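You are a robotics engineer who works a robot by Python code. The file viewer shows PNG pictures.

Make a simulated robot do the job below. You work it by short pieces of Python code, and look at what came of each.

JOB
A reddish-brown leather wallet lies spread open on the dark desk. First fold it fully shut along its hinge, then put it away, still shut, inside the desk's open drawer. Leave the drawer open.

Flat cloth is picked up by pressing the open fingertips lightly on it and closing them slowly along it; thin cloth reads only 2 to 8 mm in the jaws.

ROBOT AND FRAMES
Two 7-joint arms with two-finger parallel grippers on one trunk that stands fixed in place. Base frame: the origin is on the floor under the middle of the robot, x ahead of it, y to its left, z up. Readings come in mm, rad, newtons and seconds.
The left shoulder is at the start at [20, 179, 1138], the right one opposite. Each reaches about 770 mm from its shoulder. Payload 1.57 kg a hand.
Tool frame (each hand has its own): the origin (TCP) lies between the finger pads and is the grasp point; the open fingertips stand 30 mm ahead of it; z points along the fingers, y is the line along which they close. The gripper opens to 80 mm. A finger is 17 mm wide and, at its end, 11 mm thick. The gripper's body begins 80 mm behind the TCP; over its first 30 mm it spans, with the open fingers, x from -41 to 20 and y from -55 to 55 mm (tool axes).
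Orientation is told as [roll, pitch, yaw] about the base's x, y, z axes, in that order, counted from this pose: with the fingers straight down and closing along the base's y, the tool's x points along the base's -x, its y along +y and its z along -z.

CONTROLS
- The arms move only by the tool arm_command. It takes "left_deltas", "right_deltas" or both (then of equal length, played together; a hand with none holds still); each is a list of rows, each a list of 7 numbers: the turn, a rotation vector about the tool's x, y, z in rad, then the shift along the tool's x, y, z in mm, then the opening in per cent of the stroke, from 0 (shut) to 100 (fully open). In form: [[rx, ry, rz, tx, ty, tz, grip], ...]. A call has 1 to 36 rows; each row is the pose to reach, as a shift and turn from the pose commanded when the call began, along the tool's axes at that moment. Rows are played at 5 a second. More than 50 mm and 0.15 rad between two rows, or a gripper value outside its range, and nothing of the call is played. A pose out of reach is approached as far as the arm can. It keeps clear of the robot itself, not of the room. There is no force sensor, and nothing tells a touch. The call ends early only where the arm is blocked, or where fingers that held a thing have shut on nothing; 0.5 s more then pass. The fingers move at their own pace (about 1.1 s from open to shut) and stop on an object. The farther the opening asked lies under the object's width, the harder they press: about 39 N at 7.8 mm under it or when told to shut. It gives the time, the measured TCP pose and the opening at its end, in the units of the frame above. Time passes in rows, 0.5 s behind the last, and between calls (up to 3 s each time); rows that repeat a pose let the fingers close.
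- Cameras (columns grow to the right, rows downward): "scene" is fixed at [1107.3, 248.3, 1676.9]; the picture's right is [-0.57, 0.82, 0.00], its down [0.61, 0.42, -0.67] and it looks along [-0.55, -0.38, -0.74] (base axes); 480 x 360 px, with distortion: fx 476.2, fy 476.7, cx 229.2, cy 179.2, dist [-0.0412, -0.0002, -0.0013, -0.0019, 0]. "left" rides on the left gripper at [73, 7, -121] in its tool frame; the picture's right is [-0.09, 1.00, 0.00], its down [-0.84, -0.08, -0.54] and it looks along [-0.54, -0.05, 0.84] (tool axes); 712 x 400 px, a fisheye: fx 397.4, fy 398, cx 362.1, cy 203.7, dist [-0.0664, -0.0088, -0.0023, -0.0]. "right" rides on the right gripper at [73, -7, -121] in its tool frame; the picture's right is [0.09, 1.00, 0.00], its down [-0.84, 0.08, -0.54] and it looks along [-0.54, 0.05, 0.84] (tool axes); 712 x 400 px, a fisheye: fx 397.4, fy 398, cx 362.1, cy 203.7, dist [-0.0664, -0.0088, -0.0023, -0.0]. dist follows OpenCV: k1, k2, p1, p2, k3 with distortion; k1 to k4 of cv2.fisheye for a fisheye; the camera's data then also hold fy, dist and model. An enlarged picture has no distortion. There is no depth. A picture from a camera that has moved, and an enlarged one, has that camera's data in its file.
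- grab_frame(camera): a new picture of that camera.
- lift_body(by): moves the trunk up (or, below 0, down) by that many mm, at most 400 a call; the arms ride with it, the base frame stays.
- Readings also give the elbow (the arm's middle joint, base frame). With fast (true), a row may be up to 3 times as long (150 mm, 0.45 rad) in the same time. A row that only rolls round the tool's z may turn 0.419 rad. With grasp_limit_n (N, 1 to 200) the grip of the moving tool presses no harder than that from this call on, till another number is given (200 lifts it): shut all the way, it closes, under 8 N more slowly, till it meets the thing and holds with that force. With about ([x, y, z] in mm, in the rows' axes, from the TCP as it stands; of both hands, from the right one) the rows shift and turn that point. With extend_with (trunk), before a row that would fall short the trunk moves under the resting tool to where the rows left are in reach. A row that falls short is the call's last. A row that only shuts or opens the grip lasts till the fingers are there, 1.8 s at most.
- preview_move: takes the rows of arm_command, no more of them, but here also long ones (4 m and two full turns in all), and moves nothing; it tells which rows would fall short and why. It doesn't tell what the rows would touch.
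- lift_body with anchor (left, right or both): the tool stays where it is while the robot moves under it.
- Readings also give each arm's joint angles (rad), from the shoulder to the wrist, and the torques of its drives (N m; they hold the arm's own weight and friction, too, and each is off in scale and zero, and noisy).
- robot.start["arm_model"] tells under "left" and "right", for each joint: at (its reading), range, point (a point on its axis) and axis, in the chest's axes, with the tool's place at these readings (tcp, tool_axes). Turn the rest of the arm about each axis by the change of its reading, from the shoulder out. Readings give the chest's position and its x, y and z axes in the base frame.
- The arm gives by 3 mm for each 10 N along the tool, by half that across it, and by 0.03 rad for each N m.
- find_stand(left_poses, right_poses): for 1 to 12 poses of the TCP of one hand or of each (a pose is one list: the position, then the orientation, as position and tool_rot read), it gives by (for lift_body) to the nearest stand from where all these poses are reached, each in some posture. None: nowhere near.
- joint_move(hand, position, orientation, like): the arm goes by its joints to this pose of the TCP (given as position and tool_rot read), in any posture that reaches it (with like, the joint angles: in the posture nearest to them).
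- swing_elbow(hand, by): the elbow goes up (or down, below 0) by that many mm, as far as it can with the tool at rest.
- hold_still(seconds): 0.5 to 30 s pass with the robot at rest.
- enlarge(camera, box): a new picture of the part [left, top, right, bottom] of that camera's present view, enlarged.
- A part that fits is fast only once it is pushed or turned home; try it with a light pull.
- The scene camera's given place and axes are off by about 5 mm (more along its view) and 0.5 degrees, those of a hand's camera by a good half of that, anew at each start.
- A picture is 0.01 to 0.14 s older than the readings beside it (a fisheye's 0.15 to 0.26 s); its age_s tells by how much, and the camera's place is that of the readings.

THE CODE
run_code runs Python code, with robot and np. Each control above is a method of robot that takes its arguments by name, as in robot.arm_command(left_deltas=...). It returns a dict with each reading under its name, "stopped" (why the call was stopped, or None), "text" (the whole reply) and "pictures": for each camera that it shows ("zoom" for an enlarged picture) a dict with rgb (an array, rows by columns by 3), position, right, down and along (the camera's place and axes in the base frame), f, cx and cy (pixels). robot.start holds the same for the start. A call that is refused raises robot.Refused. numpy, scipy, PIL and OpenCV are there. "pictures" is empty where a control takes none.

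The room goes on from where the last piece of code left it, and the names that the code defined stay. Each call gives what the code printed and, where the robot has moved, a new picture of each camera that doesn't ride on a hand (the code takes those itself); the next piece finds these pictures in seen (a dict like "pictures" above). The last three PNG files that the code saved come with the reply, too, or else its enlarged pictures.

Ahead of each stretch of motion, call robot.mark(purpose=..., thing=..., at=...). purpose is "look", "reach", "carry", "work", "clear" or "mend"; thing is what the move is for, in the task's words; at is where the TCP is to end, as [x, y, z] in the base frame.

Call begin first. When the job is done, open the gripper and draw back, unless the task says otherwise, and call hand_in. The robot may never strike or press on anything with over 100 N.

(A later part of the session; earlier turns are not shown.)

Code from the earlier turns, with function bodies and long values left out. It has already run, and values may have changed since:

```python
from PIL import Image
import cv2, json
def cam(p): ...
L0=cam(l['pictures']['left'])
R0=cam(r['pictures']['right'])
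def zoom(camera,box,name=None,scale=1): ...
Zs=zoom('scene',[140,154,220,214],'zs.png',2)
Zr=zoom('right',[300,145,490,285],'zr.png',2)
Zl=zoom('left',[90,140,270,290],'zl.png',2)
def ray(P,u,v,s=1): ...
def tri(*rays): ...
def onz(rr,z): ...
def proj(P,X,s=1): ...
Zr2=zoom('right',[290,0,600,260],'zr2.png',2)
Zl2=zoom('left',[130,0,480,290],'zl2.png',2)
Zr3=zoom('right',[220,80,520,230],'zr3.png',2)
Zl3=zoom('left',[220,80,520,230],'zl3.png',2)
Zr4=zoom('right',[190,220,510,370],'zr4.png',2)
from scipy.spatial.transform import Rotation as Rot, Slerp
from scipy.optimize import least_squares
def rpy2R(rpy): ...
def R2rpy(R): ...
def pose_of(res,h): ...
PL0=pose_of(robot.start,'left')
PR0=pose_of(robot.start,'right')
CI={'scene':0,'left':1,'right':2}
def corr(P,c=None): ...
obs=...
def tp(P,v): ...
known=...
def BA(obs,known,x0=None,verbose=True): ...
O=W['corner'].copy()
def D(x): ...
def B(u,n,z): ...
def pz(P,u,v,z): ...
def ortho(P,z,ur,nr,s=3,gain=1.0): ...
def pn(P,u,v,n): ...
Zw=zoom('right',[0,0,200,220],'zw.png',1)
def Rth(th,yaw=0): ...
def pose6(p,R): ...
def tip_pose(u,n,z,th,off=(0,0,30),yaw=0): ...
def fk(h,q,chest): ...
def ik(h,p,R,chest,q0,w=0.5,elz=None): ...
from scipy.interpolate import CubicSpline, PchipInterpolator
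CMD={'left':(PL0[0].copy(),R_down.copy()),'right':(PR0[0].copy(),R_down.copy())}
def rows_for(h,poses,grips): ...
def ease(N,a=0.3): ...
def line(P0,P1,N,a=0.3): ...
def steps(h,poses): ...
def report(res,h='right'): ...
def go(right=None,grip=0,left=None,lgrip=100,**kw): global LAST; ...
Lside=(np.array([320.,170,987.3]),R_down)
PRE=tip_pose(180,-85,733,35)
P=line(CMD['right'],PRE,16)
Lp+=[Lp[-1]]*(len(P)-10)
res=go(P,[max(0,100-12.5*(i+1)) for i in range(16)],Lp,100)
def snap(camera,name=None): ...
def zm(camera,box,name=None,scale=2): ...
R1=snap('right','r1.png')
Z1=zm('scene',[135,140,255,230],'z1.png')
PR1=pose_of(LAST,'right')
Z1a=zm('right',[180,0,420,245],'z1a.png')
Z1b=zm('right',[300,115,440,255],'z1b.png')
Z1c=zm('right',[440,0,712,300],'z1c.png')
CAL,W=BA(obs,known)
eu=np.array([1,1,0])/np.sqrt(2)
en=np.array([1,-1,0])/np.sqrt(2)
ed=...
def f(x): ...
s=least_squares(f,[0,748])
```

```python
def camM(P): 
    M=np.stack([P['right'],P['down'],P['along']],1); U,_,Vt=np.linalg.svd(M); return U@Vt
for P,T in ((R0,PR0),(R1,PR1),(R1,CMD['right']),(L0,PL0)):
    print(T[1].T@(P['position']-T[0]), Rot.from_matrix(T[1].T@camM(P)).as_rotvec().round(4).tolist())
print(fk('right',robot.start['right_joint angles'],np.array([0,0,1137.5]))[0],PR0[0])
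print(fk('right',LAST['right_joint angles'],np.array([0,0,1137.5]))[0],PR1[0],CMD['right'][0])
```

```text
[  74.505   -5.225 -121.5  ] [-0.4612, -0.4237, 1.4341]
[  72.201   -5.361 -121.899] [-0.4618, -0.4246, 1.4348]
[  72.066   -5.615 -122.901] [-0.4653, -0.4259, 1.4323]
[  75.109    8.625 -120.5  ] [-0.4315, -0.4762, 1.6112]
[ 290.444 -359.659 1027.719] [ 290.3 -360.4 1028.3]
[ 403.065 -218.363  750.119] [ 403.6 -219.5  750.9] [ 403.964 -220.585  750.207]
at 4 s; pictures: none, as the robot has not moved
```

```python
MOUNT={'left':np.array([73,7,-121.]),'right':np.array([73,-7,-121.])}
SHOTS={'L0':PL0,'R0':PR0,'R1':PR1}
def tie(P,shot):
    T=SHOTS[shot]; P.setdefault('rawpos',np.array(P['position'])); P['position']=T[0]+T[1]@MOUNT[P['cam']]; P['shot']=shot; return P
for Z in (Zr,Zr2,Zr3,Zr4,R0,Zw): tie(Z,'R0')
for Z in (Zl,Zl2,Zl3,L0): tie(Z,'L0')
for Z in (Z1a,Z1b,Z1c,R1): tie(Z,'R1')
SH={k:np.zeros(6) for k in SHOTS}
def corr(P,c=None,sh=None):
    c=CAL if c is None else c; sh=SH if sh is None else sh
    k=CI[P['cam']]; t=c[6*k:6*k+3]; w=c[6*k+3:6*k+6]
    M=camM(P); Q=dict(P); pos=np.array(P['position'])+M@t; M2=M@Rot.from_rotvec(w).as_matrix()
    if P.get('shot') in sh:
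        s=sh[P['shot']]; T=SHOTS[P['shot']]; dR=Rot.from_rotvec(s[3:]).as_matrix()
        pos=T[0]+s[:3]+dR@(pos-T[0]); M2=dR@M2
    Q['position']=pos; Q['right'],Q['down'],Q['along']=M2.T
    return Q
kn=[]
for P,u,v,T,sg in known:
    kn.append((P,u,v,[k for k in SHOTS if SHOTS[k] is T][0],sg))
def BA(obs,kn):
    names=list(obs); shots=list(SHOTS); ns=len(shots)
    X0=np.array([tri(*[ray(corr(P),u,v,2) for P,u,v in obs[n]])[0] for n in names])
    def res(x):
        c=x[:18]; f=x[18:21]; S=x[21:21+6*ns].reshape(-1,6); X=x[21+6*ns:].reshape(-1,3); out=[]
        sh=dict(zip(shots,S)); cache={}
        def C(P):
            if id(P) not in cache: cache[id(P)]=corr(P,c,sh)
            return cache[id(P)]
        for n,xx in zip(names,X):
            for P,u,v in obs[n]:
                s=5 if n in('C','D','Hf','Hn') else 1.5
                out+=list((proj(C(P),xx,2)[0]-[u,v])/s)
            if n=='floor': out.append(xx[2]/2)
        for P,u,v,k,sg in kn:
            T=SHOTS[k]; T=(T[0]+sh[k][:3],Rot.from_rotvec(sh[k][3:]).as_matrix()@T[1])
            out+=list((proj(C(P),tp(T,[sg[0]*f[0],sg[1]*f[1],f[2]]),2)[0]-[u,v])/3)
        out+=list(c/np.array([4,4,7,.008,.008,.008]+[2,2,2.5,.005,.005,.005]*2))
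        out+=list((f-[8,40,30])/[1,0.5,1])
        out+=list((S/np.array([.7,.7,.7,.002,.002,.002])).ravel())
        return np.array(out)
    s=least_squares(res,np.r_[CAL,8,40,30,np.concatenate([SH.get(k,np.zeros(6)) for k in shots]),X0.ravel()],loss='soft_l1',x_scale='jac',max_nfev=40)
    print(s.x[:18].reshape(3,6), s.x[18:21], 'cost',s.cost, len(s.fun)); S=s.x[21:21+6*ns].reshape(-1,6); print(S)
    print(s.fun[-21-6*ns-2*len(kn):-21-6*ns].round(1))
    return s.x[:18],dict(zip(shots,S)),dict(zip(names,s.x[21+6*ns:].reshape(-1,3)))
CAL,SH,W=BA(obs,kn)
for n in W: print(n,D(W[n]),tri(*[ray(corr(P),u,v,2) for P,u,v in obs[n]])[1])
s=least_squares(f,[0,748]); print('edge',s.x,np.round(s.fun,1))
print('wallet edges', pz(Zs,90,262,752),pz(Zs,126,590,752),pz(Zr,145,795,753),pz(Zs,796,150,758),pz(Zs,863,460,758))
```

```text
[[ 2.312  1.19  11.862  0.01   0.012 -0.003]
 [ 0.017 -2.058  0.073 -0.     0.005 -0.001]
 [-0.7   -1.125  0.994 -0.003 -0.005  0.002]] [ 7.992 40.761 29.248] cost 19.749511571432485 232
[[ 0.207  0.178  0.283  0.    -0.     0.   ]
 [-0.012  0.107  0.115  0.    -0.     0.   ]
 [-0.143 -0.361 -0.412  0.    -0.    -0.   ]]
[ 0.   0.3 -0.  -0.1 -0.4 -0.1 -0.3  0.  -0.2 -0.2 -0.1 -0.2  0.1 -0.2 -0.   0.2 -0.3  0.1 -0.2 -0.   0.   0.1 -0.1 -0.2  0.1 -0.  -0.  -0.4  0.2
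 -0. ]
A [133.294  89.713 756.132] [0.2, 0.1, 0.1, 0.1]
B [227.093  90.283 756.018] [0.2, 0.3, 0.1]
C [131.407 -61.412 760.472] [0.3, 0.3, 0.1]
D [227.734 -61.5   761.647] [0.2, 0.2]
Hf [135.201  16.081 757.888] [0.6, 0.6, 0.9, 0.1]
Hn [225.484  15.297 758.54 ] [0.5, 0.3, 0.4]
screw [260.63   71.071 754.092] [0.3, 0.2, 0.1]
red [136.89  -82.062 468.213] [0.5, 0.3, 0.6, 0.3]
black [ 141.855 -161.915  466.873] [0.2, 0.1, 0.3, 0.6]
plier [ 285.259 -167.341  462.815] [0.2, 0.3, 0.7, 0.3]
dfo [  49.082 -250.856  594.153] [0.4, 0.2, 0.3]
dfi [  49.053 -236.097  595.432] [0.2, 0.1, 0.2]
dno [ 476.361 -250.684  593.789] [0.0, 0.0]
dni [ 476.322 -236.654  594.286] [1.0, 1.0]
b1 [312.396 -18.997 486.745] [1.0, 0.9, 0.4, 0.5]
b2 [332.293 -20.99  487.092] [0.3, 0.8, 1.1, 0.5]
b3 [351.932 -22.707 486.427] [0.4, 0.5, 0.8, 0.4]
b4 [371.388 -24.668 486.738] [0.3, 0.3, 0.3, 0.2]
sdtip [ 206.338 -111.031  453.664] [0.8, 0.9, 0.3, 0.4]
floor [ 171.451 -402.318    0.393] [0.6, 0.6]
blue1 [395.345  27.148 752.368] [0.1, 0.4, 0.4]
blue2 [509.819  38.7   752.729] [0.1, 0.1]
screw2 [374.825  86.098 756.014] [0.2, 0.3, 0.4]
corner [  0.519  -0.444 749.198] [0.5, 0.3, 0.4]
hub [177.92  270.984 786.842] [0.6, 0.6]
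knob [365.416 148.895 772.115] [0.1, 0.1]
edge [ -0.799 750.112] [ 0.8  0.3  0.5 -0.2  0.3 -0.4 -0.6 -0.1 -0.3 -0.  -0.3 -0.9  0.4  0.3  0.4  0.4]
wallet edges [132.932  92.763 752.   ] [227.385  92.429 752.   ] [131.431  91.99  753.   ] [132.664 -63.59  758.   ] [224.851 -63.191 758.   ]
at 4 s; pictures: none, as the robot has not moved
```

```python
HN,HZ,WU=15.0,756.2,180.0
def path(keys,N,off=(0,0,30),a=0.3,wrot=1.5):
    """keys: rows of (u,n,z,theta[,grip]) of tool point off; smooth, eased"""
    K=np.array(keys,float)
    d=np.sqrt((np.diff(K[:,:3],axis=0)**2).sum(1)+(wrot*np.diff(K[:,3]))**2)+1e-3
    s=np.r_[0,np.cumsum(d)]/d.sum()
    V=PchipInterpolator(s,K)(ease(N,a))
    return [tip_pose(*v[:4],off=off) for v in V],V
def cur(off=(0,0,30)):
    p,R=CMD['right']; return list(D(p+R@np.array(off,float)))+[np.degrees(np.arctan2(-R[2,2],R[:,2]@en))]
CO=(0,0,19)
def arc(al):
    Rc=np.interp(al,[-12,20,69,114,180],[78,71,63,58,58]); th=np.interp(al,[-12,114],[35,45])
    return [WU,HN-Rc*np.cos(np.radians(al)),HZ+Rc*np.sin(np.radians(al)),th]
keys=[cur(CO),[WU,-72,735,35]]+[arc(a) for a in (-12,0,12,24,36,48)]
P,V=path(keys,13,CO,a=0.2); print(V.round(1),steps('right',P))
robot.mark(purpose='work',thing='wallet (fold it shut)',at=[float(v) for v in P[-1][0]])
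go(P,0)
R2=snap('right','r2.png')
Z2=zm('scene',[135,140,255,230],'z2.png')
```

```text
[[180.  -91.  737.8  35. ]
 [180.  -83.3 735.6  35. ]
 [180.  -73.8 735.   35. ]
 [180.  -63.3 737.8  35. ]
 [180.  -60.9 745.2  35.2]
 [180.  -60.4 756.   35.9]
 [180.  -58.2 765.7  36.5]
 [180.  -54.7 774.9  37.1]
 [180.  -50.  783.7  37.8]
 [180.  -44.3 791.8  38.4]
 [180.  -37.7 799.   39.1]
 [180.  -31.8 803.9  39.6]
 [180.  -29.4 805.6  39.8]] (np.float64(11.065438542575036), 0.0125861081537991)
t 6.8 stopped None gap 0.0
 tip(u,n,z) [179.816 -20.535 798.886] err(u,n,z) [-0.168  0.397  0.282] rot err [ 0.003  0.001 -0.005]
 q [0.871, 0.827, -1.361, 1.925, 0.185, -1.712, 0.293] tau [10.35, 2.89, 4.81, 2.25, -0.69, -0.35, 0.07] elbow [ -81.656 -150.713  999.7  ] chest [0.2, -0.7, 1138.3]
at 7 s; pictures: scene, r2.png, z2.png
```

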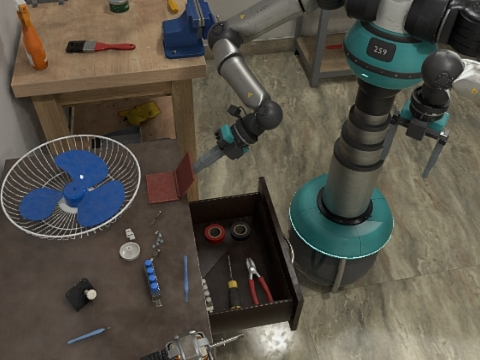

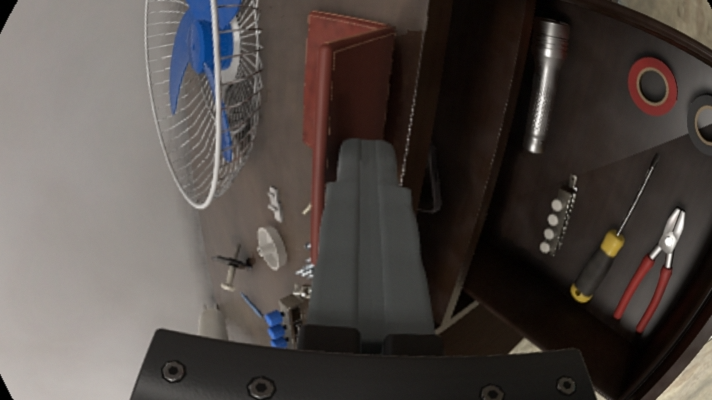

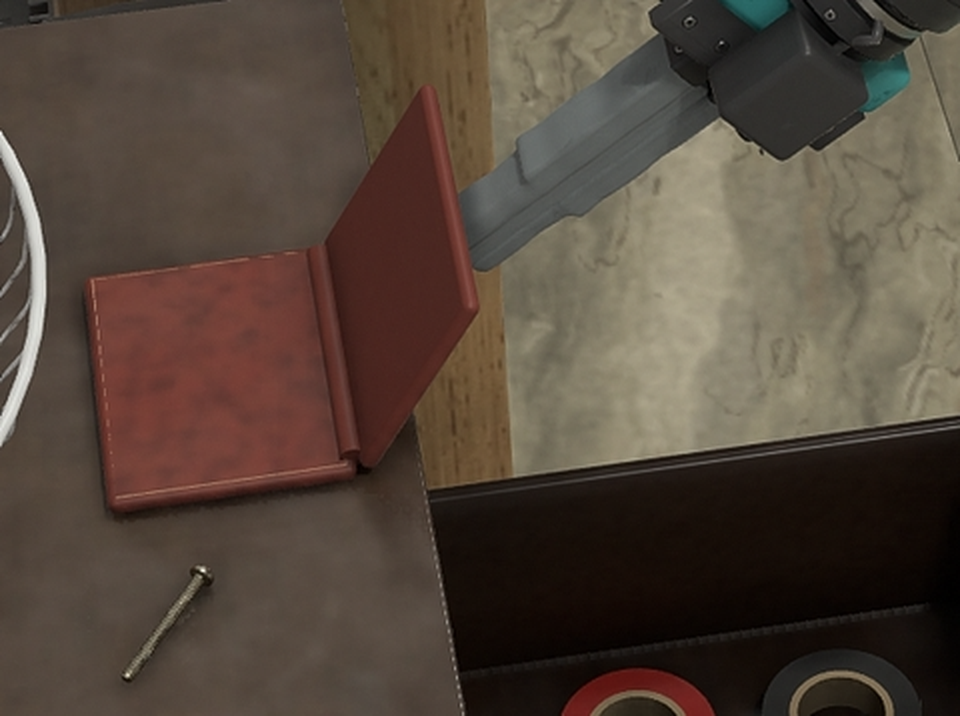

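```python
print('A',pz(Z2,92,281,756.1),'B',pz(Z2,116,497,756.1),'before',pz(Z1,109,278,756.1),pz(Z1,131,494,756.1))
def pu(P,u,v,uu,s=2):
    o,d=ray(corr(P),u,v,s); t=(uu-(o-O)@eu)/(d@eu); return D(o+t*d)
SHOTS['R2']=pose_of(LAST,'right')
Z2a=tie(zm('right',[270,0,430,170],'z2a.png'),'R2')
print(pu(Z2,427,91,132),pu(Z2,468,308,228))
```

```text
A [134.096  95.316 756.1  ] B [227.372  94.763 756.1  ] before [133.746  89.755 756.1  ] [226.998  90.088 756.1  ]
[132.    -18.687 820.93 ] [228.    -18.395 821.62 ]
at 7 s; pictures: z2a.png
```

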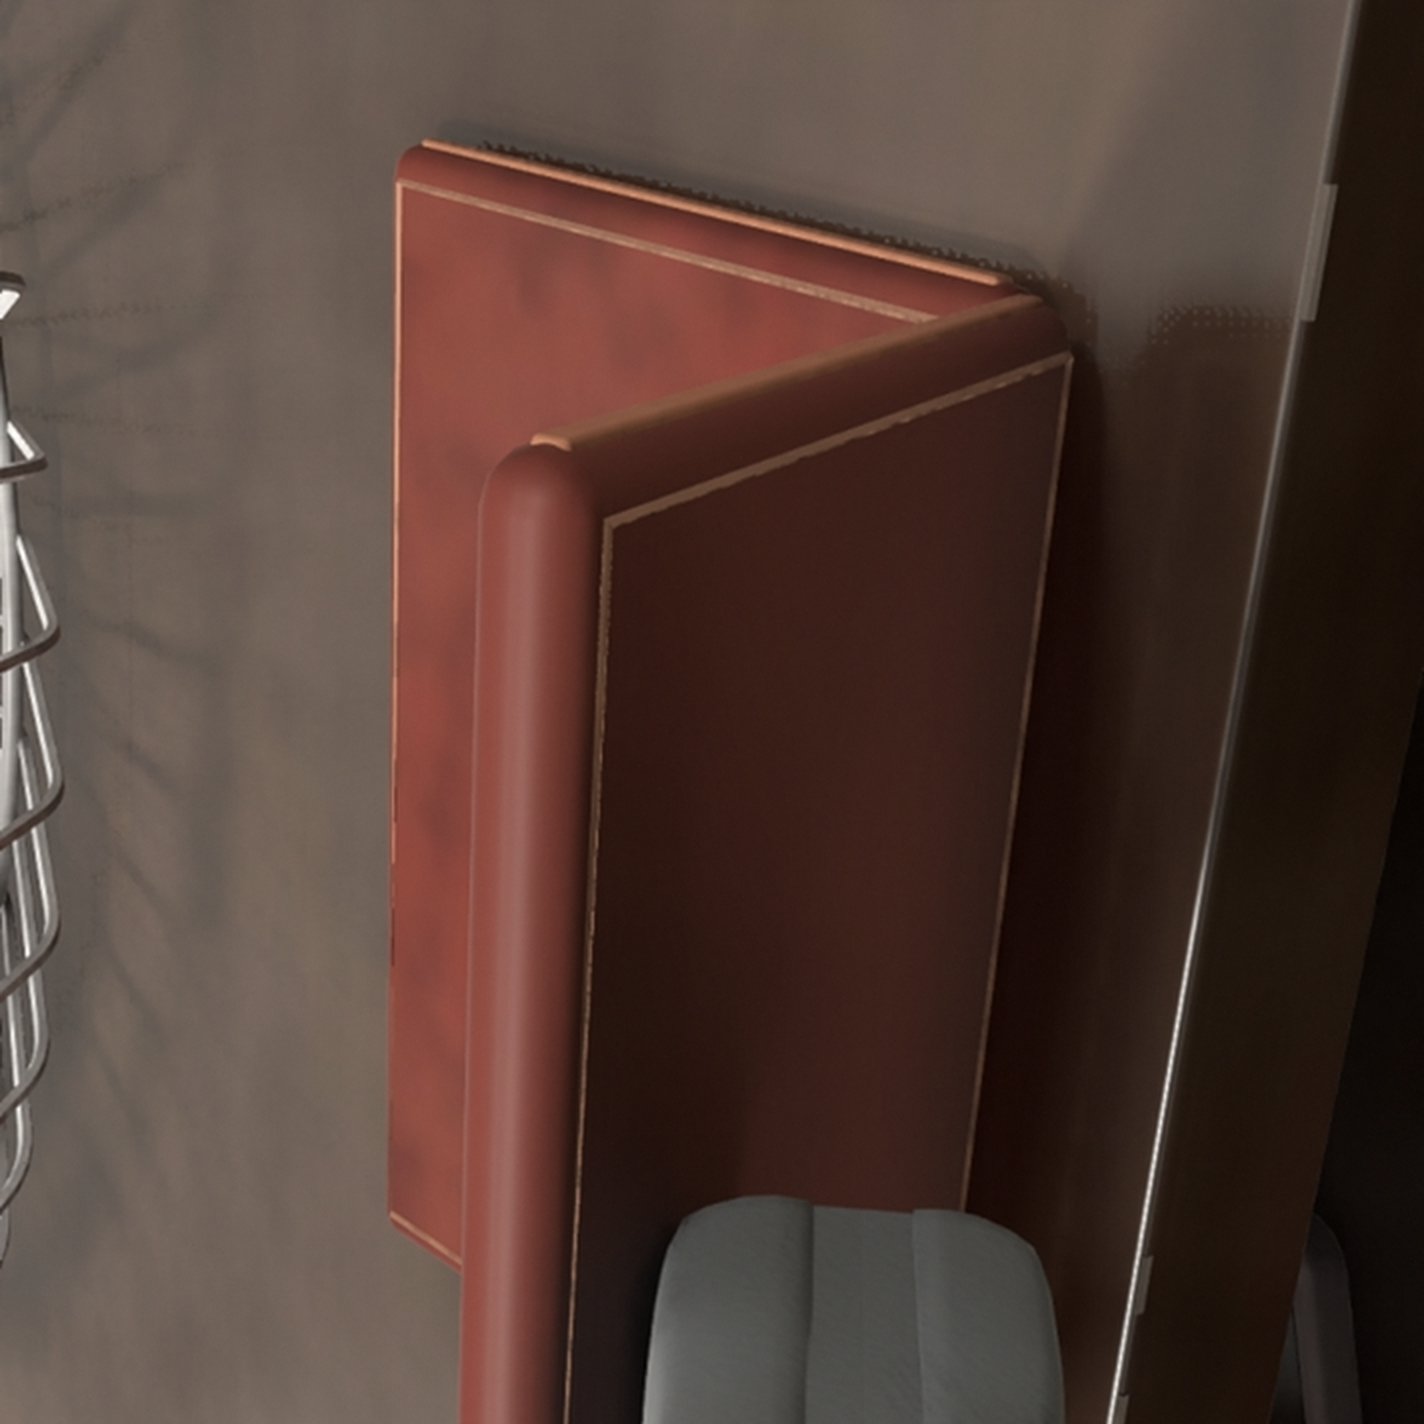

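```python
HN=20.0
UC=(0,-10,29.5)
def onflap(phi,r,th,t=6.5):
    p=np.radians(phi)
    return [WU,HN-r*np.cos(p)-t*np.sin(p),HZ+r*np.sin(p)-t*np.cos(p),th]
keys=[cur(UC),onflap(74,64,41),onflap(90,61,42.5),onflap(105,57,44),onflap(122,53,45)]
P,V=path(keys,10,UC,a=0.2); print(np.array(keys).round(1),steps('right',P))
robot.mark(purpose='work',thing='wallet (fold it shut)',at=[float(v) for v in P[-1][0]])
go(P,0)
R3=snap('right','r3.png')
Z3=zm('scene',[135,140,255,230],'z3.png')
```

```text
[[180.  -15.  806.5  39.8]
 [180.   -3.9 815.9  41. ]
 [180.   13.5 817.2  42.5]
 [180.   28.5 812.9  44. ]
 [180.   42.6 804.6  45. ]] (np.float64(7.82092742387911), 0.013047091942374281)
t 9.0 stopped None gap 0.0
 tip(u,n,z) [180.071  34.504 796.985] err(u,n,z) [-0.026 -1.449 -0.28 ] rot err [ 0.005 -0.003  0.001]
 q [0.922, 0.864, -1.281, 1.737, 0.339, -1.508, 0.147] tau [10.98, 3.08, 5.21, 1.73, -0.6, -0.11, 0.04] elbow [ -83.282 -146.966 1015.7  ] chest [0.2, -0.7, 1138.3]
at 9 s; pictures: scene, r3.png, z3.png
```

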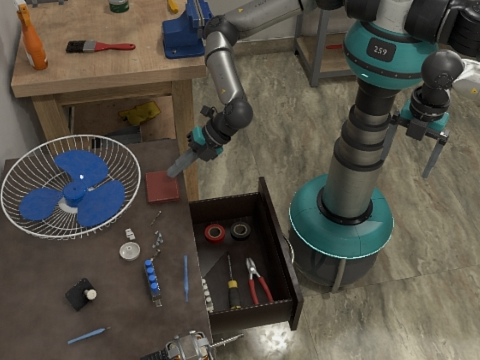

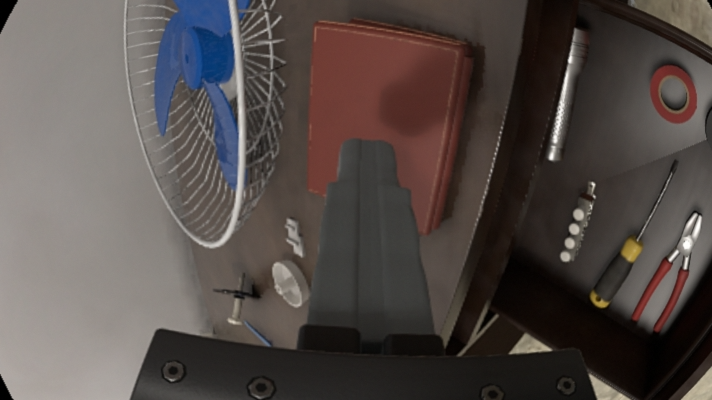

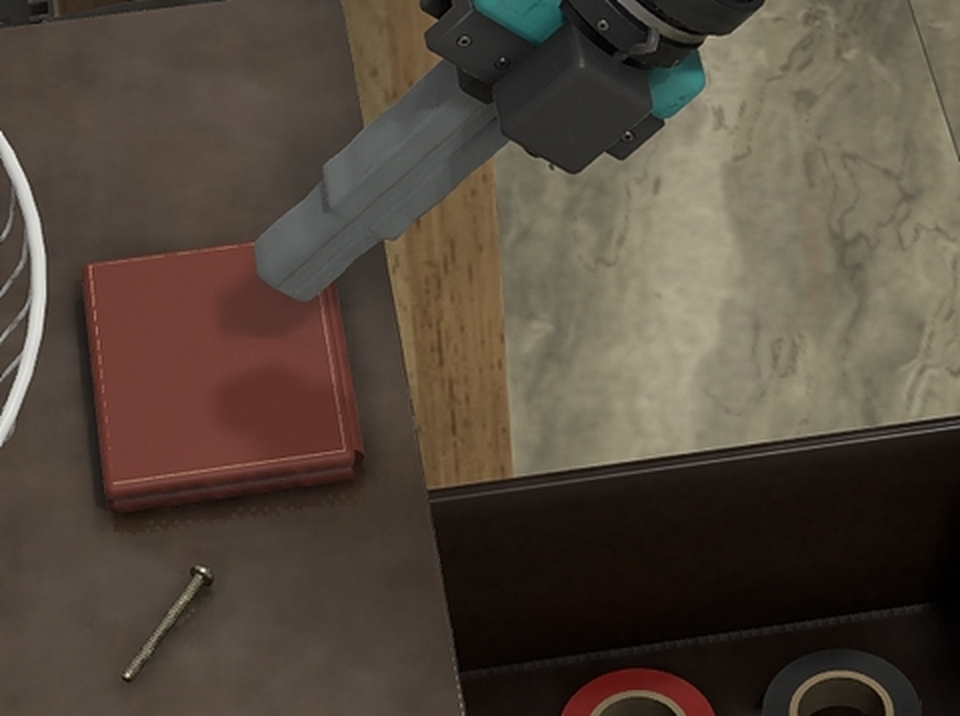

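```python
SHOTS['R3']=pose_of(LAST,'right')
Z3a=tie(zm('right',[280,5,500,245],'z3a.png'),'R3')
Z3b=zm('scene',[138,166,190,206],'z3b.png')
```

```text
at 9 s; pictures: z3a.png, z3b.png
```

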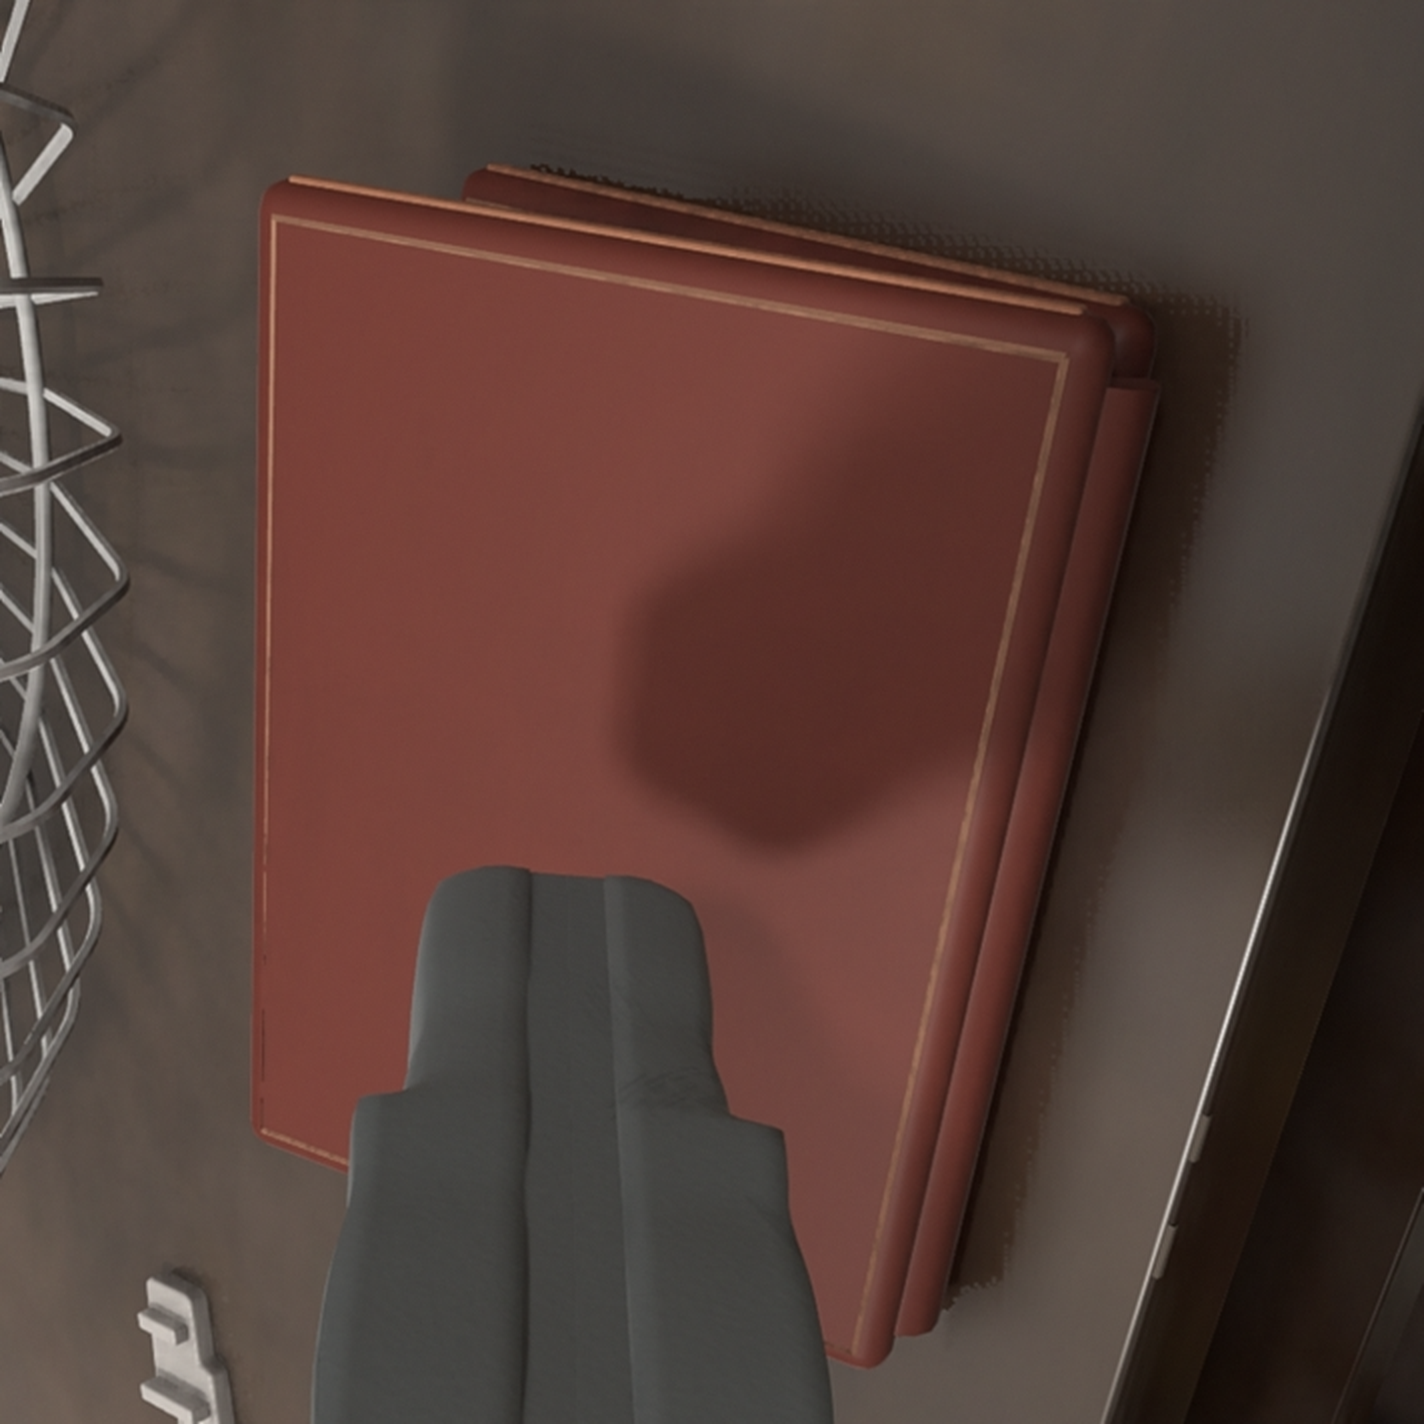

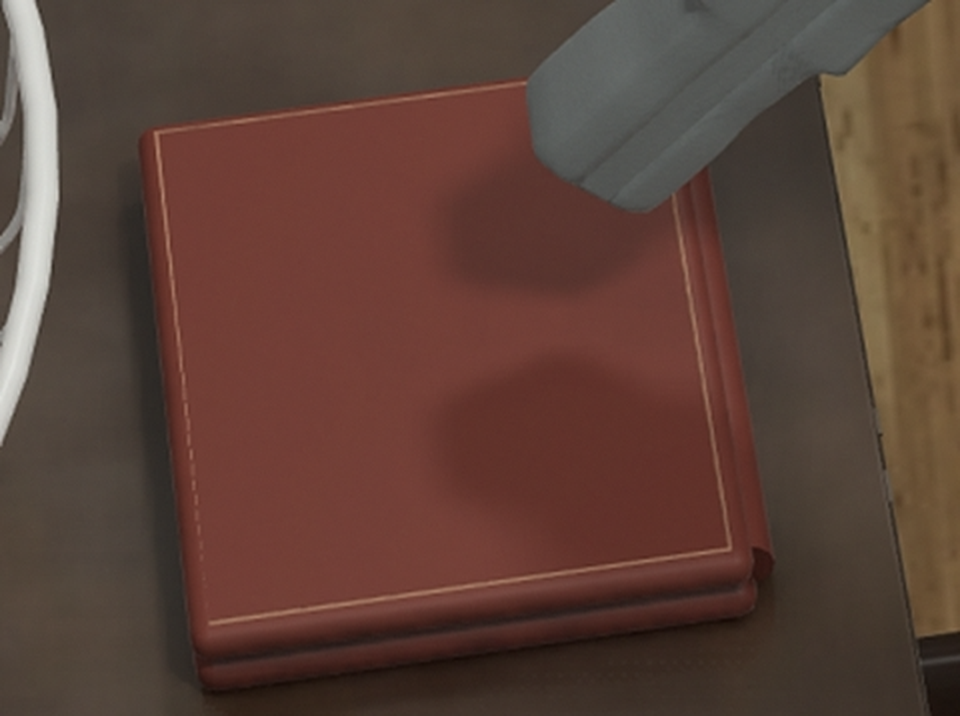

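```python
print(Z3a['age_s'],Z3b['age_s'])
for nm,a,b in [('far-outer',(157,132),(275,218)),('near-outer',(209,624),(262,1131)),('near-hinge',(729,548),(855,1353))]:
    x,e=tri(ray(corr(Z3b),*a,2),ray(corr(Z3a),*b,2)); print(nm,D(x),e,'| scene on z=763.5:',pz(Z3b,*a,763.5))
print('far hinge',pz(Z3a,1064,358,763.5),pu(Z3a,1064,358,133.5))
print('hand outer',pu(Z3a,275,218,134),pu(Z3a,262,1131,227.6))
print('base corner',pz(Z3a,468,200,756.1),pz(Z2a,400,182,756.1))
print('finger in scene',proj(corr(Z3b),[tp(SHOTS['R3'],[-8,0,29.3]),tp(CMD['right'],[-8,0,29.3])],2))
Z3c=tie(zm('right',[280,5,500,245],'z3c.png',1),'R3')
```

```text
0.159 0.027
far-outer [137.871  97.228 772.434] [4.4, 4.4] | scene on z=763.5: [134.32   95.021 763.5  ]
near-outer [236.218  96.117 775.1  ] [2.4, 2.4] | scene on z=763.5: [228.381  94.821 763.5  ]
near-hinge [227.528  21.539 762.308] [1.7, 1.7] | scene on z=763.5: [227.602  23.115 763.5  ]
far hinge [132.967  19.767 763.5  ] [133.5    21.48  760.628]
hand outer [134.     92.24  780.992] [227.6    88.414 783.78 ]
base corner [133.271  93.447 756.1  ] [134.535  96.346 756.1  ]
finger in scene [[600.123 185.304]
 [590.114 185.459]]
at 9 s; pictures: z3c.png
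```

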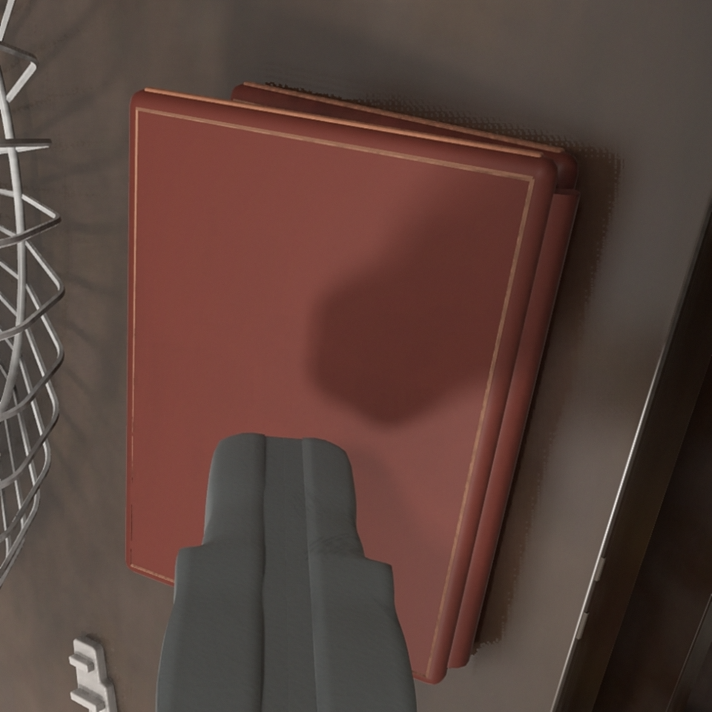

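```python
WU=181.0
LC=(0,10,29.7)
print(cur(LC))
keys=[cur(LC),[WU,55,783,45],[WU,67,771,45],[WU,68,761.3,45]]
P,V=path(keys,7,LC,a=0.45); print(V.round(1),steps('right',P))
robot.mark(purpose='work',thing='wallet (press it shut)',at=[float(v) for v in P[-1][0]])
go(P,0)
SHOTS['R4']=pose_of(LAST,'right')
Z4a=tie(zm('right',[280,0,520,245],'z4a.png',1),'R4')
Z4b=zm('scene',[138,166,190,206],'z4b.png')
```

```text
[np.float64(180.0), np.float64(28.57269411184948), np.float64(790.3074673338382), np.float64(45.0)]
[[180.2  31.7 790.2  45. ]
 [180.6  39.8 788.9  45. ]
 [180.9  49.9 785.4  45. ]
 [181.   59.7 780.1  45. ]
 [181.   66.8 771.7  45. ]
 [181.   67.9 764.3  45. ]
 [181.   68.  761.3  45. ]] (np.float64(11.159304492389133), 0.0)
t 10.9 stopped None gap 0.0
 tip(u,n,z) [181.599  75.205 769.327] err(u,n,z) [ 0.459 -0.217  1.028] rot err [ 0.007 -0.005 -0.002]
 q [0.934, 0.827, -1.318, 1.525, 0.339, -1.335, 0.113] tau [10.9, 2.72, 4.36, 1.26, -0.17, -0.08, 0.02] elbow [ -74.373 -145.127 1013.2  ] chest [0.1, -0.6, 1138.1]
at 11 s; pictures: scene, z4a.png, z4b.png
```

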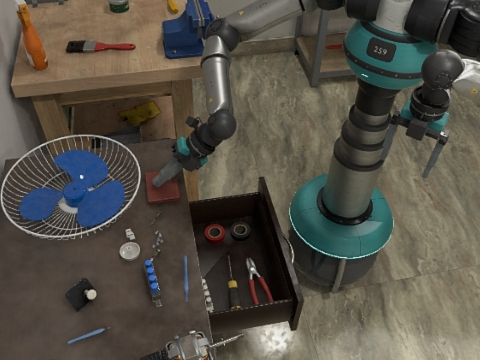

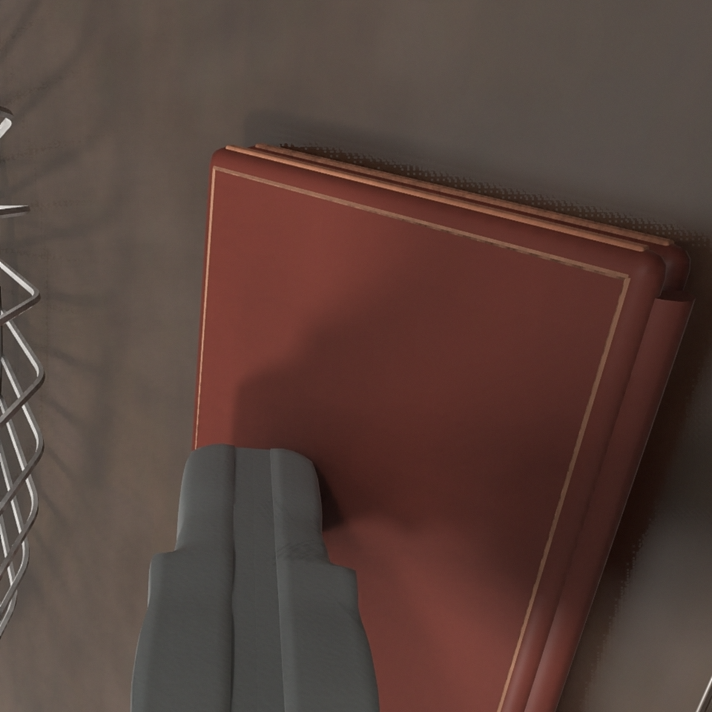

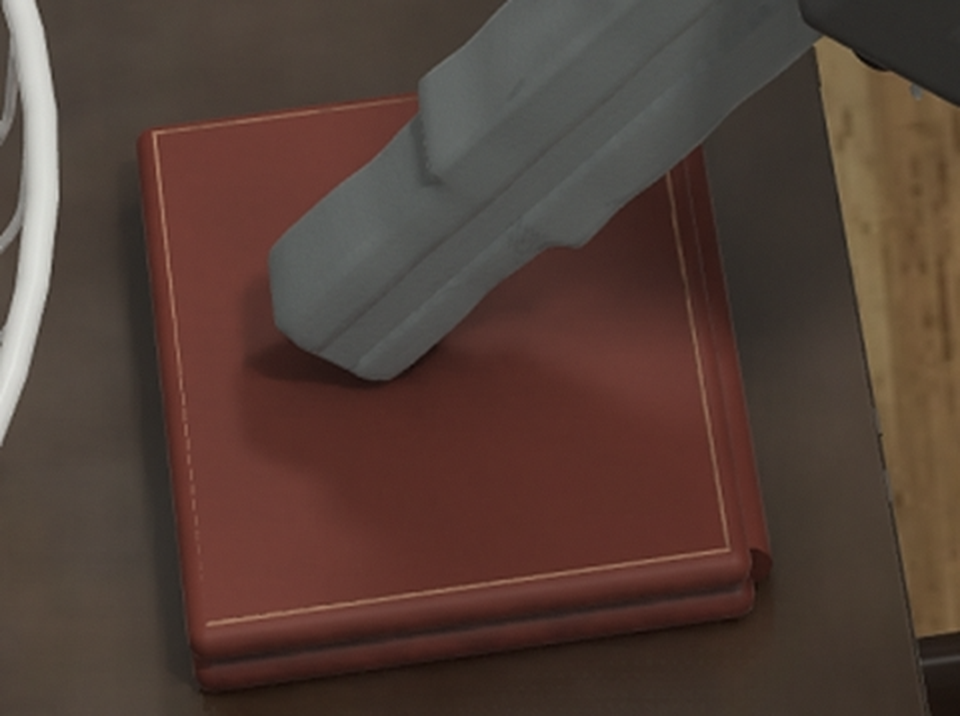

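```python
keys=[cur(LC),[WU,66,760.3,45],[WU,21,760.3,45]]
P,V=path(keys,9,LC,a=0.35); print(V.round(1))
robot.mark(purpose='work',thing='shut wallet (slide it to the desk edge)',at=[float(v) for v in P[-1][0]])
go(P,0)
SHOTS['R5']=pose_of(LAST,'right')
Z5a=tie(zm('right',[280,0,560,300],'z5a.png',2),'R5')
Z5b=zm('scene',[150,160,210,205],'z5b.png')
```

```text
[[181.   66.5 760.4  45. ]
 [181.   62.1 760.3  45. ]
 [181.   55.8 760.3  45. ]
 [181.   49.  760.3  45. ]
 [181.   42.1 760.3  45. ]
 [181.   34.9 760.3  45. ]
 [181.   28.  760.3  45. ]
 [181.   22.9 760.3  45. ]
 [181.   21.  760.3  45. ]]
t 13.0 stopped None gap 0.0
 tip(u,n,z) [183.904  28.219 770.321] err(u,n,z) [ 2.933 -0.099  3.128] rot err [ 0.002  0.001 -0.   ]
 q [0.894, 0.829, -1.326, 1.689, 0.3, -1.473, 0.197] tau [8.73, 2.1, 3.61, 1.65, 0.31, -0.11, 0.05] elbow [ -80.454 -147.107 1007.3  ] chest [0.0, -0.6, 1138.1]
at 13 s; pictures: scene, z5a.png, z5b.png
```

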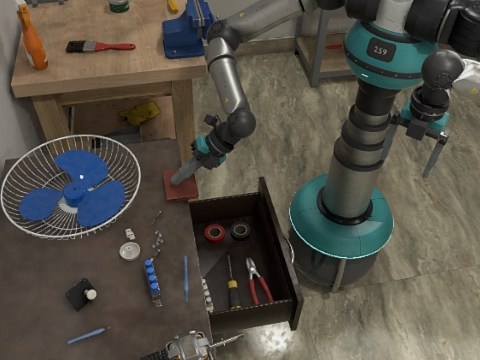

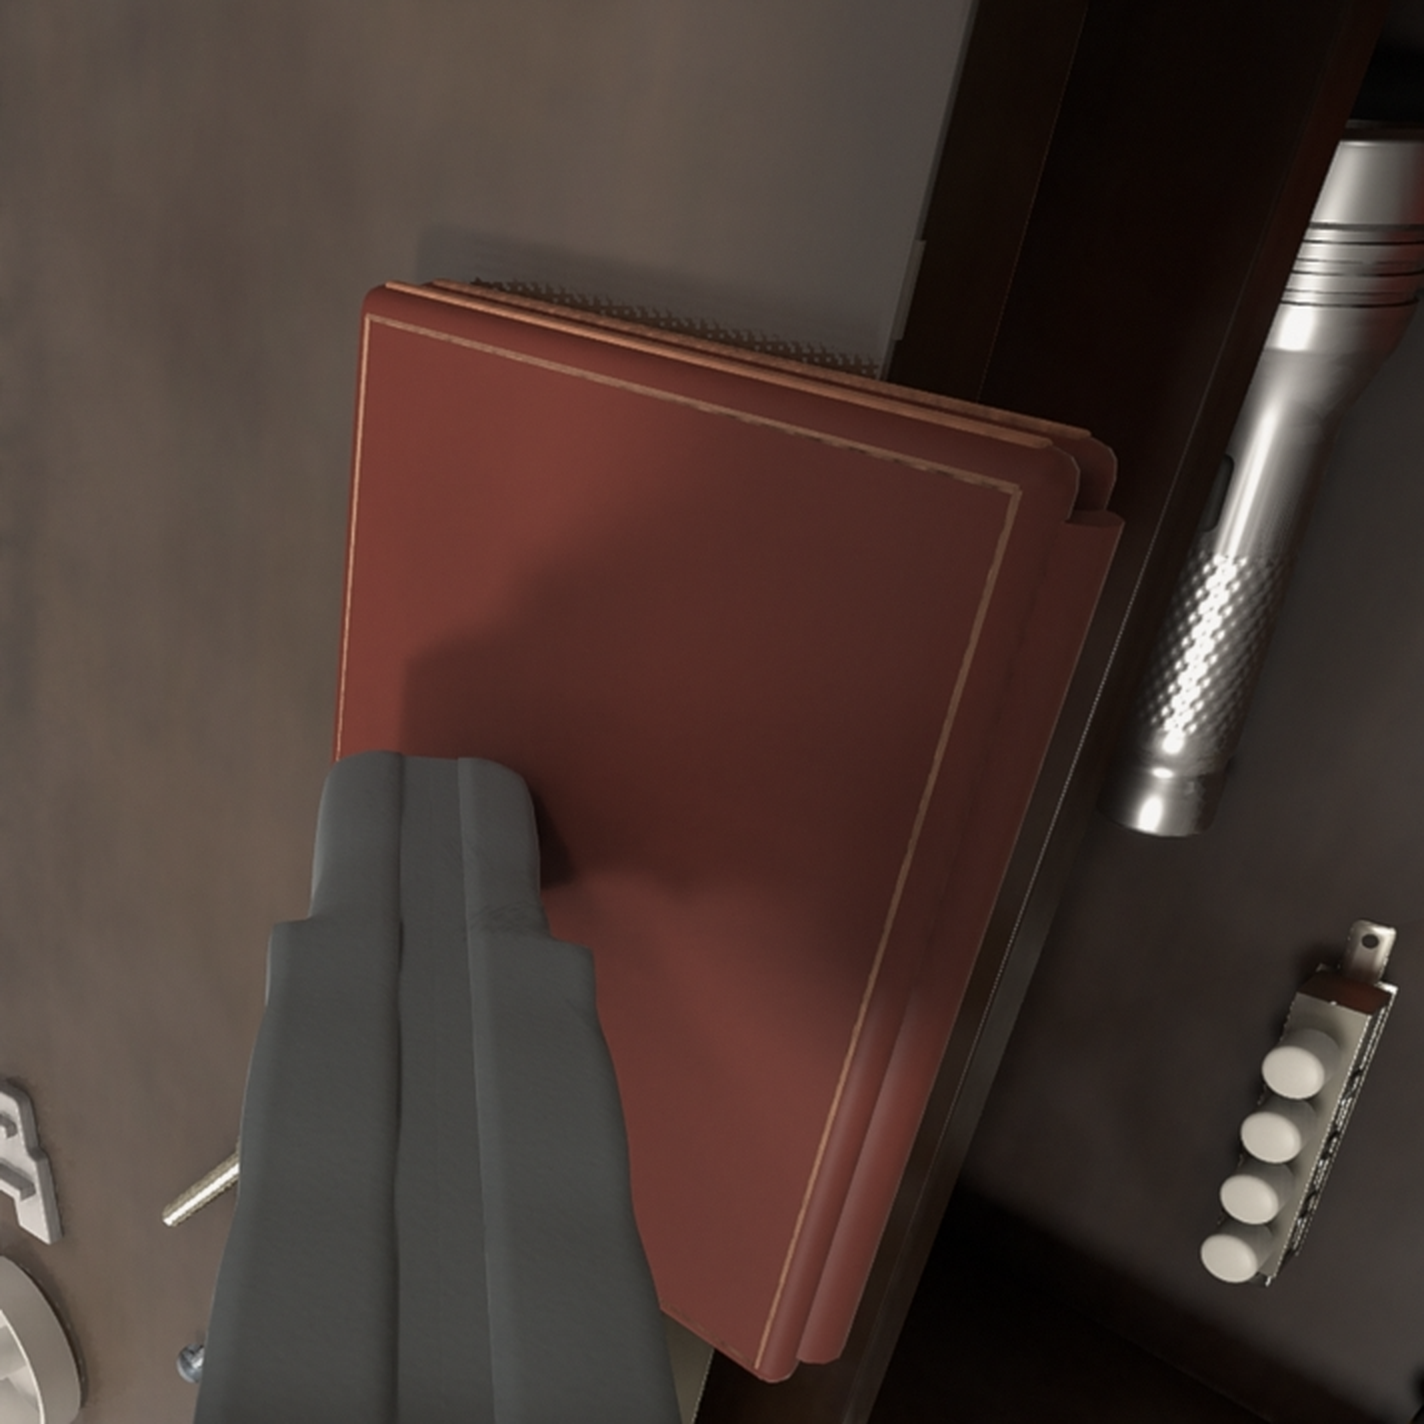

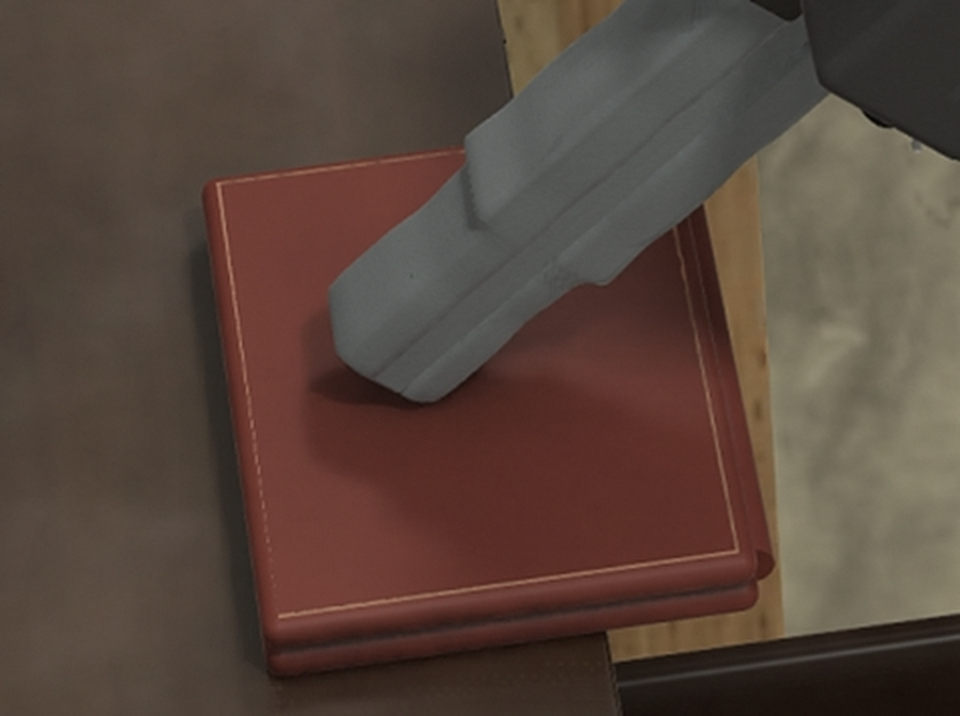

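```python
for nm,a,b in [('far-outer',(218,184),(368,317)),('near-hinge',(738,551),(758,1366))]:
    x,e=tri(ray(corr(Z5b),*a,2),ray(corr(Z5a),*b,2)); print(nm,D(x),e,'| scene on z=763.3:',pz(Z5b,*a,763.3))
print(pz(Z5b,278,616,763.3),pz(Z5a,1019,489,763.3))
# 2D clearance check in the (n,z) plane
def finger_poly(p,R,gap,sg):
    pr=[(0,30),(10,30),(11.2,27),(11.2,-4),(14,-7),(14.5,-80),(0,-80)]
    return np.array([D(p+R@np.array([0,sg*(gap/2+y),z]))[1:] for y,z in pr])
def dens(poly,k=25): return np.concatenate([np.linspace(a,b,k) for a,b in zip(poly,np.roll(poly,-1,0))])
def clear(poly,obst): return min(-cv2.pointPolygonTest(np.array(obst,np.float32),(float(x),float(y)),True) for x,y in dens(poly))
wal=[(-31,752),(-27,749.3),(51,749.3),(51,763.3),(-27,763.3),(-31,760)]; desk=[(-1,730),(300,730),(300,750),(-1,750)]
GU=183.5
keys=[cur()+[0],[182,25,778,43,0],[183,-5,787,32,8],[GU,-36,780,20,28],[GU,-47,765,11,42],[GU,-40,757,5,50],[GU,-25,756.3,2,50],[GU,-5,756.3,1,50]]
P,V=path(keys,16,a=0.2)
for (p,R),v in zip(P,V):
    g=v[4]*0.8
    print(v.round(1),[round(clear(finger_poly(p,R,gg,sg),o),1) for gg in (g,max(0,g-10)) for sg in (1,-1) for o in (wal,desk)])
print(steps('right',P)); print(robot.preview_move(right_deltas=rows_for('right',P,V[:,4]))['text'])
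```

```text
far-outer [136.5    49.465 763.723] [0.3, 0.3] | scene on z=763.3: [135.752  49.667 763.3  ]
near-hinge [229.972 -22.925 763.953] [0.4, 0.4] | scene on z=763.3: [229.263 -22.599 763.3  ]
[229.575  49.548 763.3  ] [136.508 -22.673 763.3  ]
[181.3  27.8 770.2  44.6   0. ] [-0.2, 13.1, 6.9, 20.2, -0.2, 13.1, 6.9, 20.2]
[181.9  25.5 777.3  43.3   0. ] [6.7, 20.0, 14.0, 27.3, 6.7, 20.0, 14.0, 27.3]
[182.4  19.5 781.8  40.6   0.8] [10.6, 23.9, 18.7, 32.0, 10.9, 24.2, 18.5, 31.8]
[182.7   9.1 785.2  37.    3.4] [12.8, 26.1, 23.0, 36.3, 13.9, 27.2, 21.9, 35.2]
[182.9  -2.1 786.9  33.1   7. ] [12.9, 27.4, 25.9, 39.2, 15.2, 29.3, 23.6, 36.9]
[183.2 -12.3 786.5  29.4  11.3] [10.6, 30.2, 27.2, 41.5, 14.5, 32.2, 23.2, 38.2]
[183.4 -22.9 784.6  25.7  17.6] [6.8, 35.0, 27.7, 45.1, 10.5, 36.0, 23.2, 42.1]
[183.5 -32.3 781.6  21.9  24.7] [9.3, 40.9, 27.6, 49.3, 10.4, 41.0, 23.1, 46.7]
[183.5 -39.8 777.2  17.8  31.5] [13.6, 45.2, 27.4, 52.5, 13.6, 45.2, 23.6, 50.2]
[183.5 -46.  768.9  13.3  38.6] [18.5, 48.7, 25.7, 53.5, 17.4, 48.2, 22.7, 51.5]
[183.5 -45.3 760.9   8.3  46.2] [19.4, 46.9, 22.2, 50.8, 16.8, 46.2, 18.8, 48.8]
[183.5 -37.4 756.7   4.1  50. ] [17.0, 37.9, 16.1, 44.0, 12.7, 37.5, 12.4, 41.5]
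[183.5 -25.9 756.3   2.1  50. ] [13.0, 25.6, 13.0, 35.7, 8.0, 25.4, 8.0, 32.3]
[183.5 -15.4 756.3   1.3  50. ] [12.8, 14.9, 13.0, 29.8, 7.8, 14.7, 8.0, 25.5]
[183.5  -7.8 756.3   1.   50. ] [12.7, 7.1, 13.0, 27.1, 7.7, 7.0, 8.0, 22.3]
[183.5  -5.  756.3   1.   50. ] [12.7, 4.3, 13.0, 26.5, 7.7, 4.3, 8.0, 21.6]
(np.float64(12.601252375799561), 0.08724673768411671)
every row is in reach
at 13 s; pictures: scene
```

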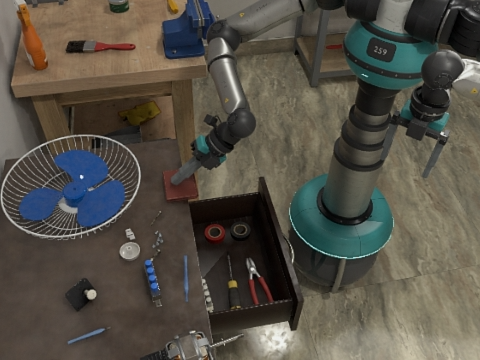

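```python
GU=183.0; GZ=756.6
keys=[cur()+[0],[182,26.5,779,43.5,0],[183,-5,790,32,8],[GU,-37,782,20,28],[GU,-48,766,11,42],[GU,-41,757.5,5,50],[GU,-25,GZ,1.5,50],[GU,-5.5,GZ,0.5,50]]
P,V=path(keys,17,a=0.22); print(steps('right',P))
robot.mark(purpose='reach',thing='shut wallet',at=[float(v) for v in P[-1][0]])
go(P,V[:,4])
SHOTS['R6']=pose_of(LAST,'right')
Z6a=tie(zm('right',[240,0,500,260],'z6a.png',2),'R6')
Z6b=zm('scene',[150,150,240,218],'z6b.png')
```

```text
(np.float64(12.906924644380139), 0.08749081025272841)
t 16.7 stopped None gap 39.1
 tip(u,n,z) [183.213  -5.739 757.036] err(u,n,z) [ 0.226 -0.239  0.438] rot err [-0.     0.    -0.004]
 q [0.721, 0.499, -1.682, 1.299, -0.515, -1.805, 0.654] tau [10.41, 2.11, 3.2, 1.56, -0.58, -0.54, 0.05] elbow [ -21.976 -206.716  934.6  ] chest [0.2, -0.7, 1138.6]
at 17 s; pictures: scene, z6a.png, z6b.png
```

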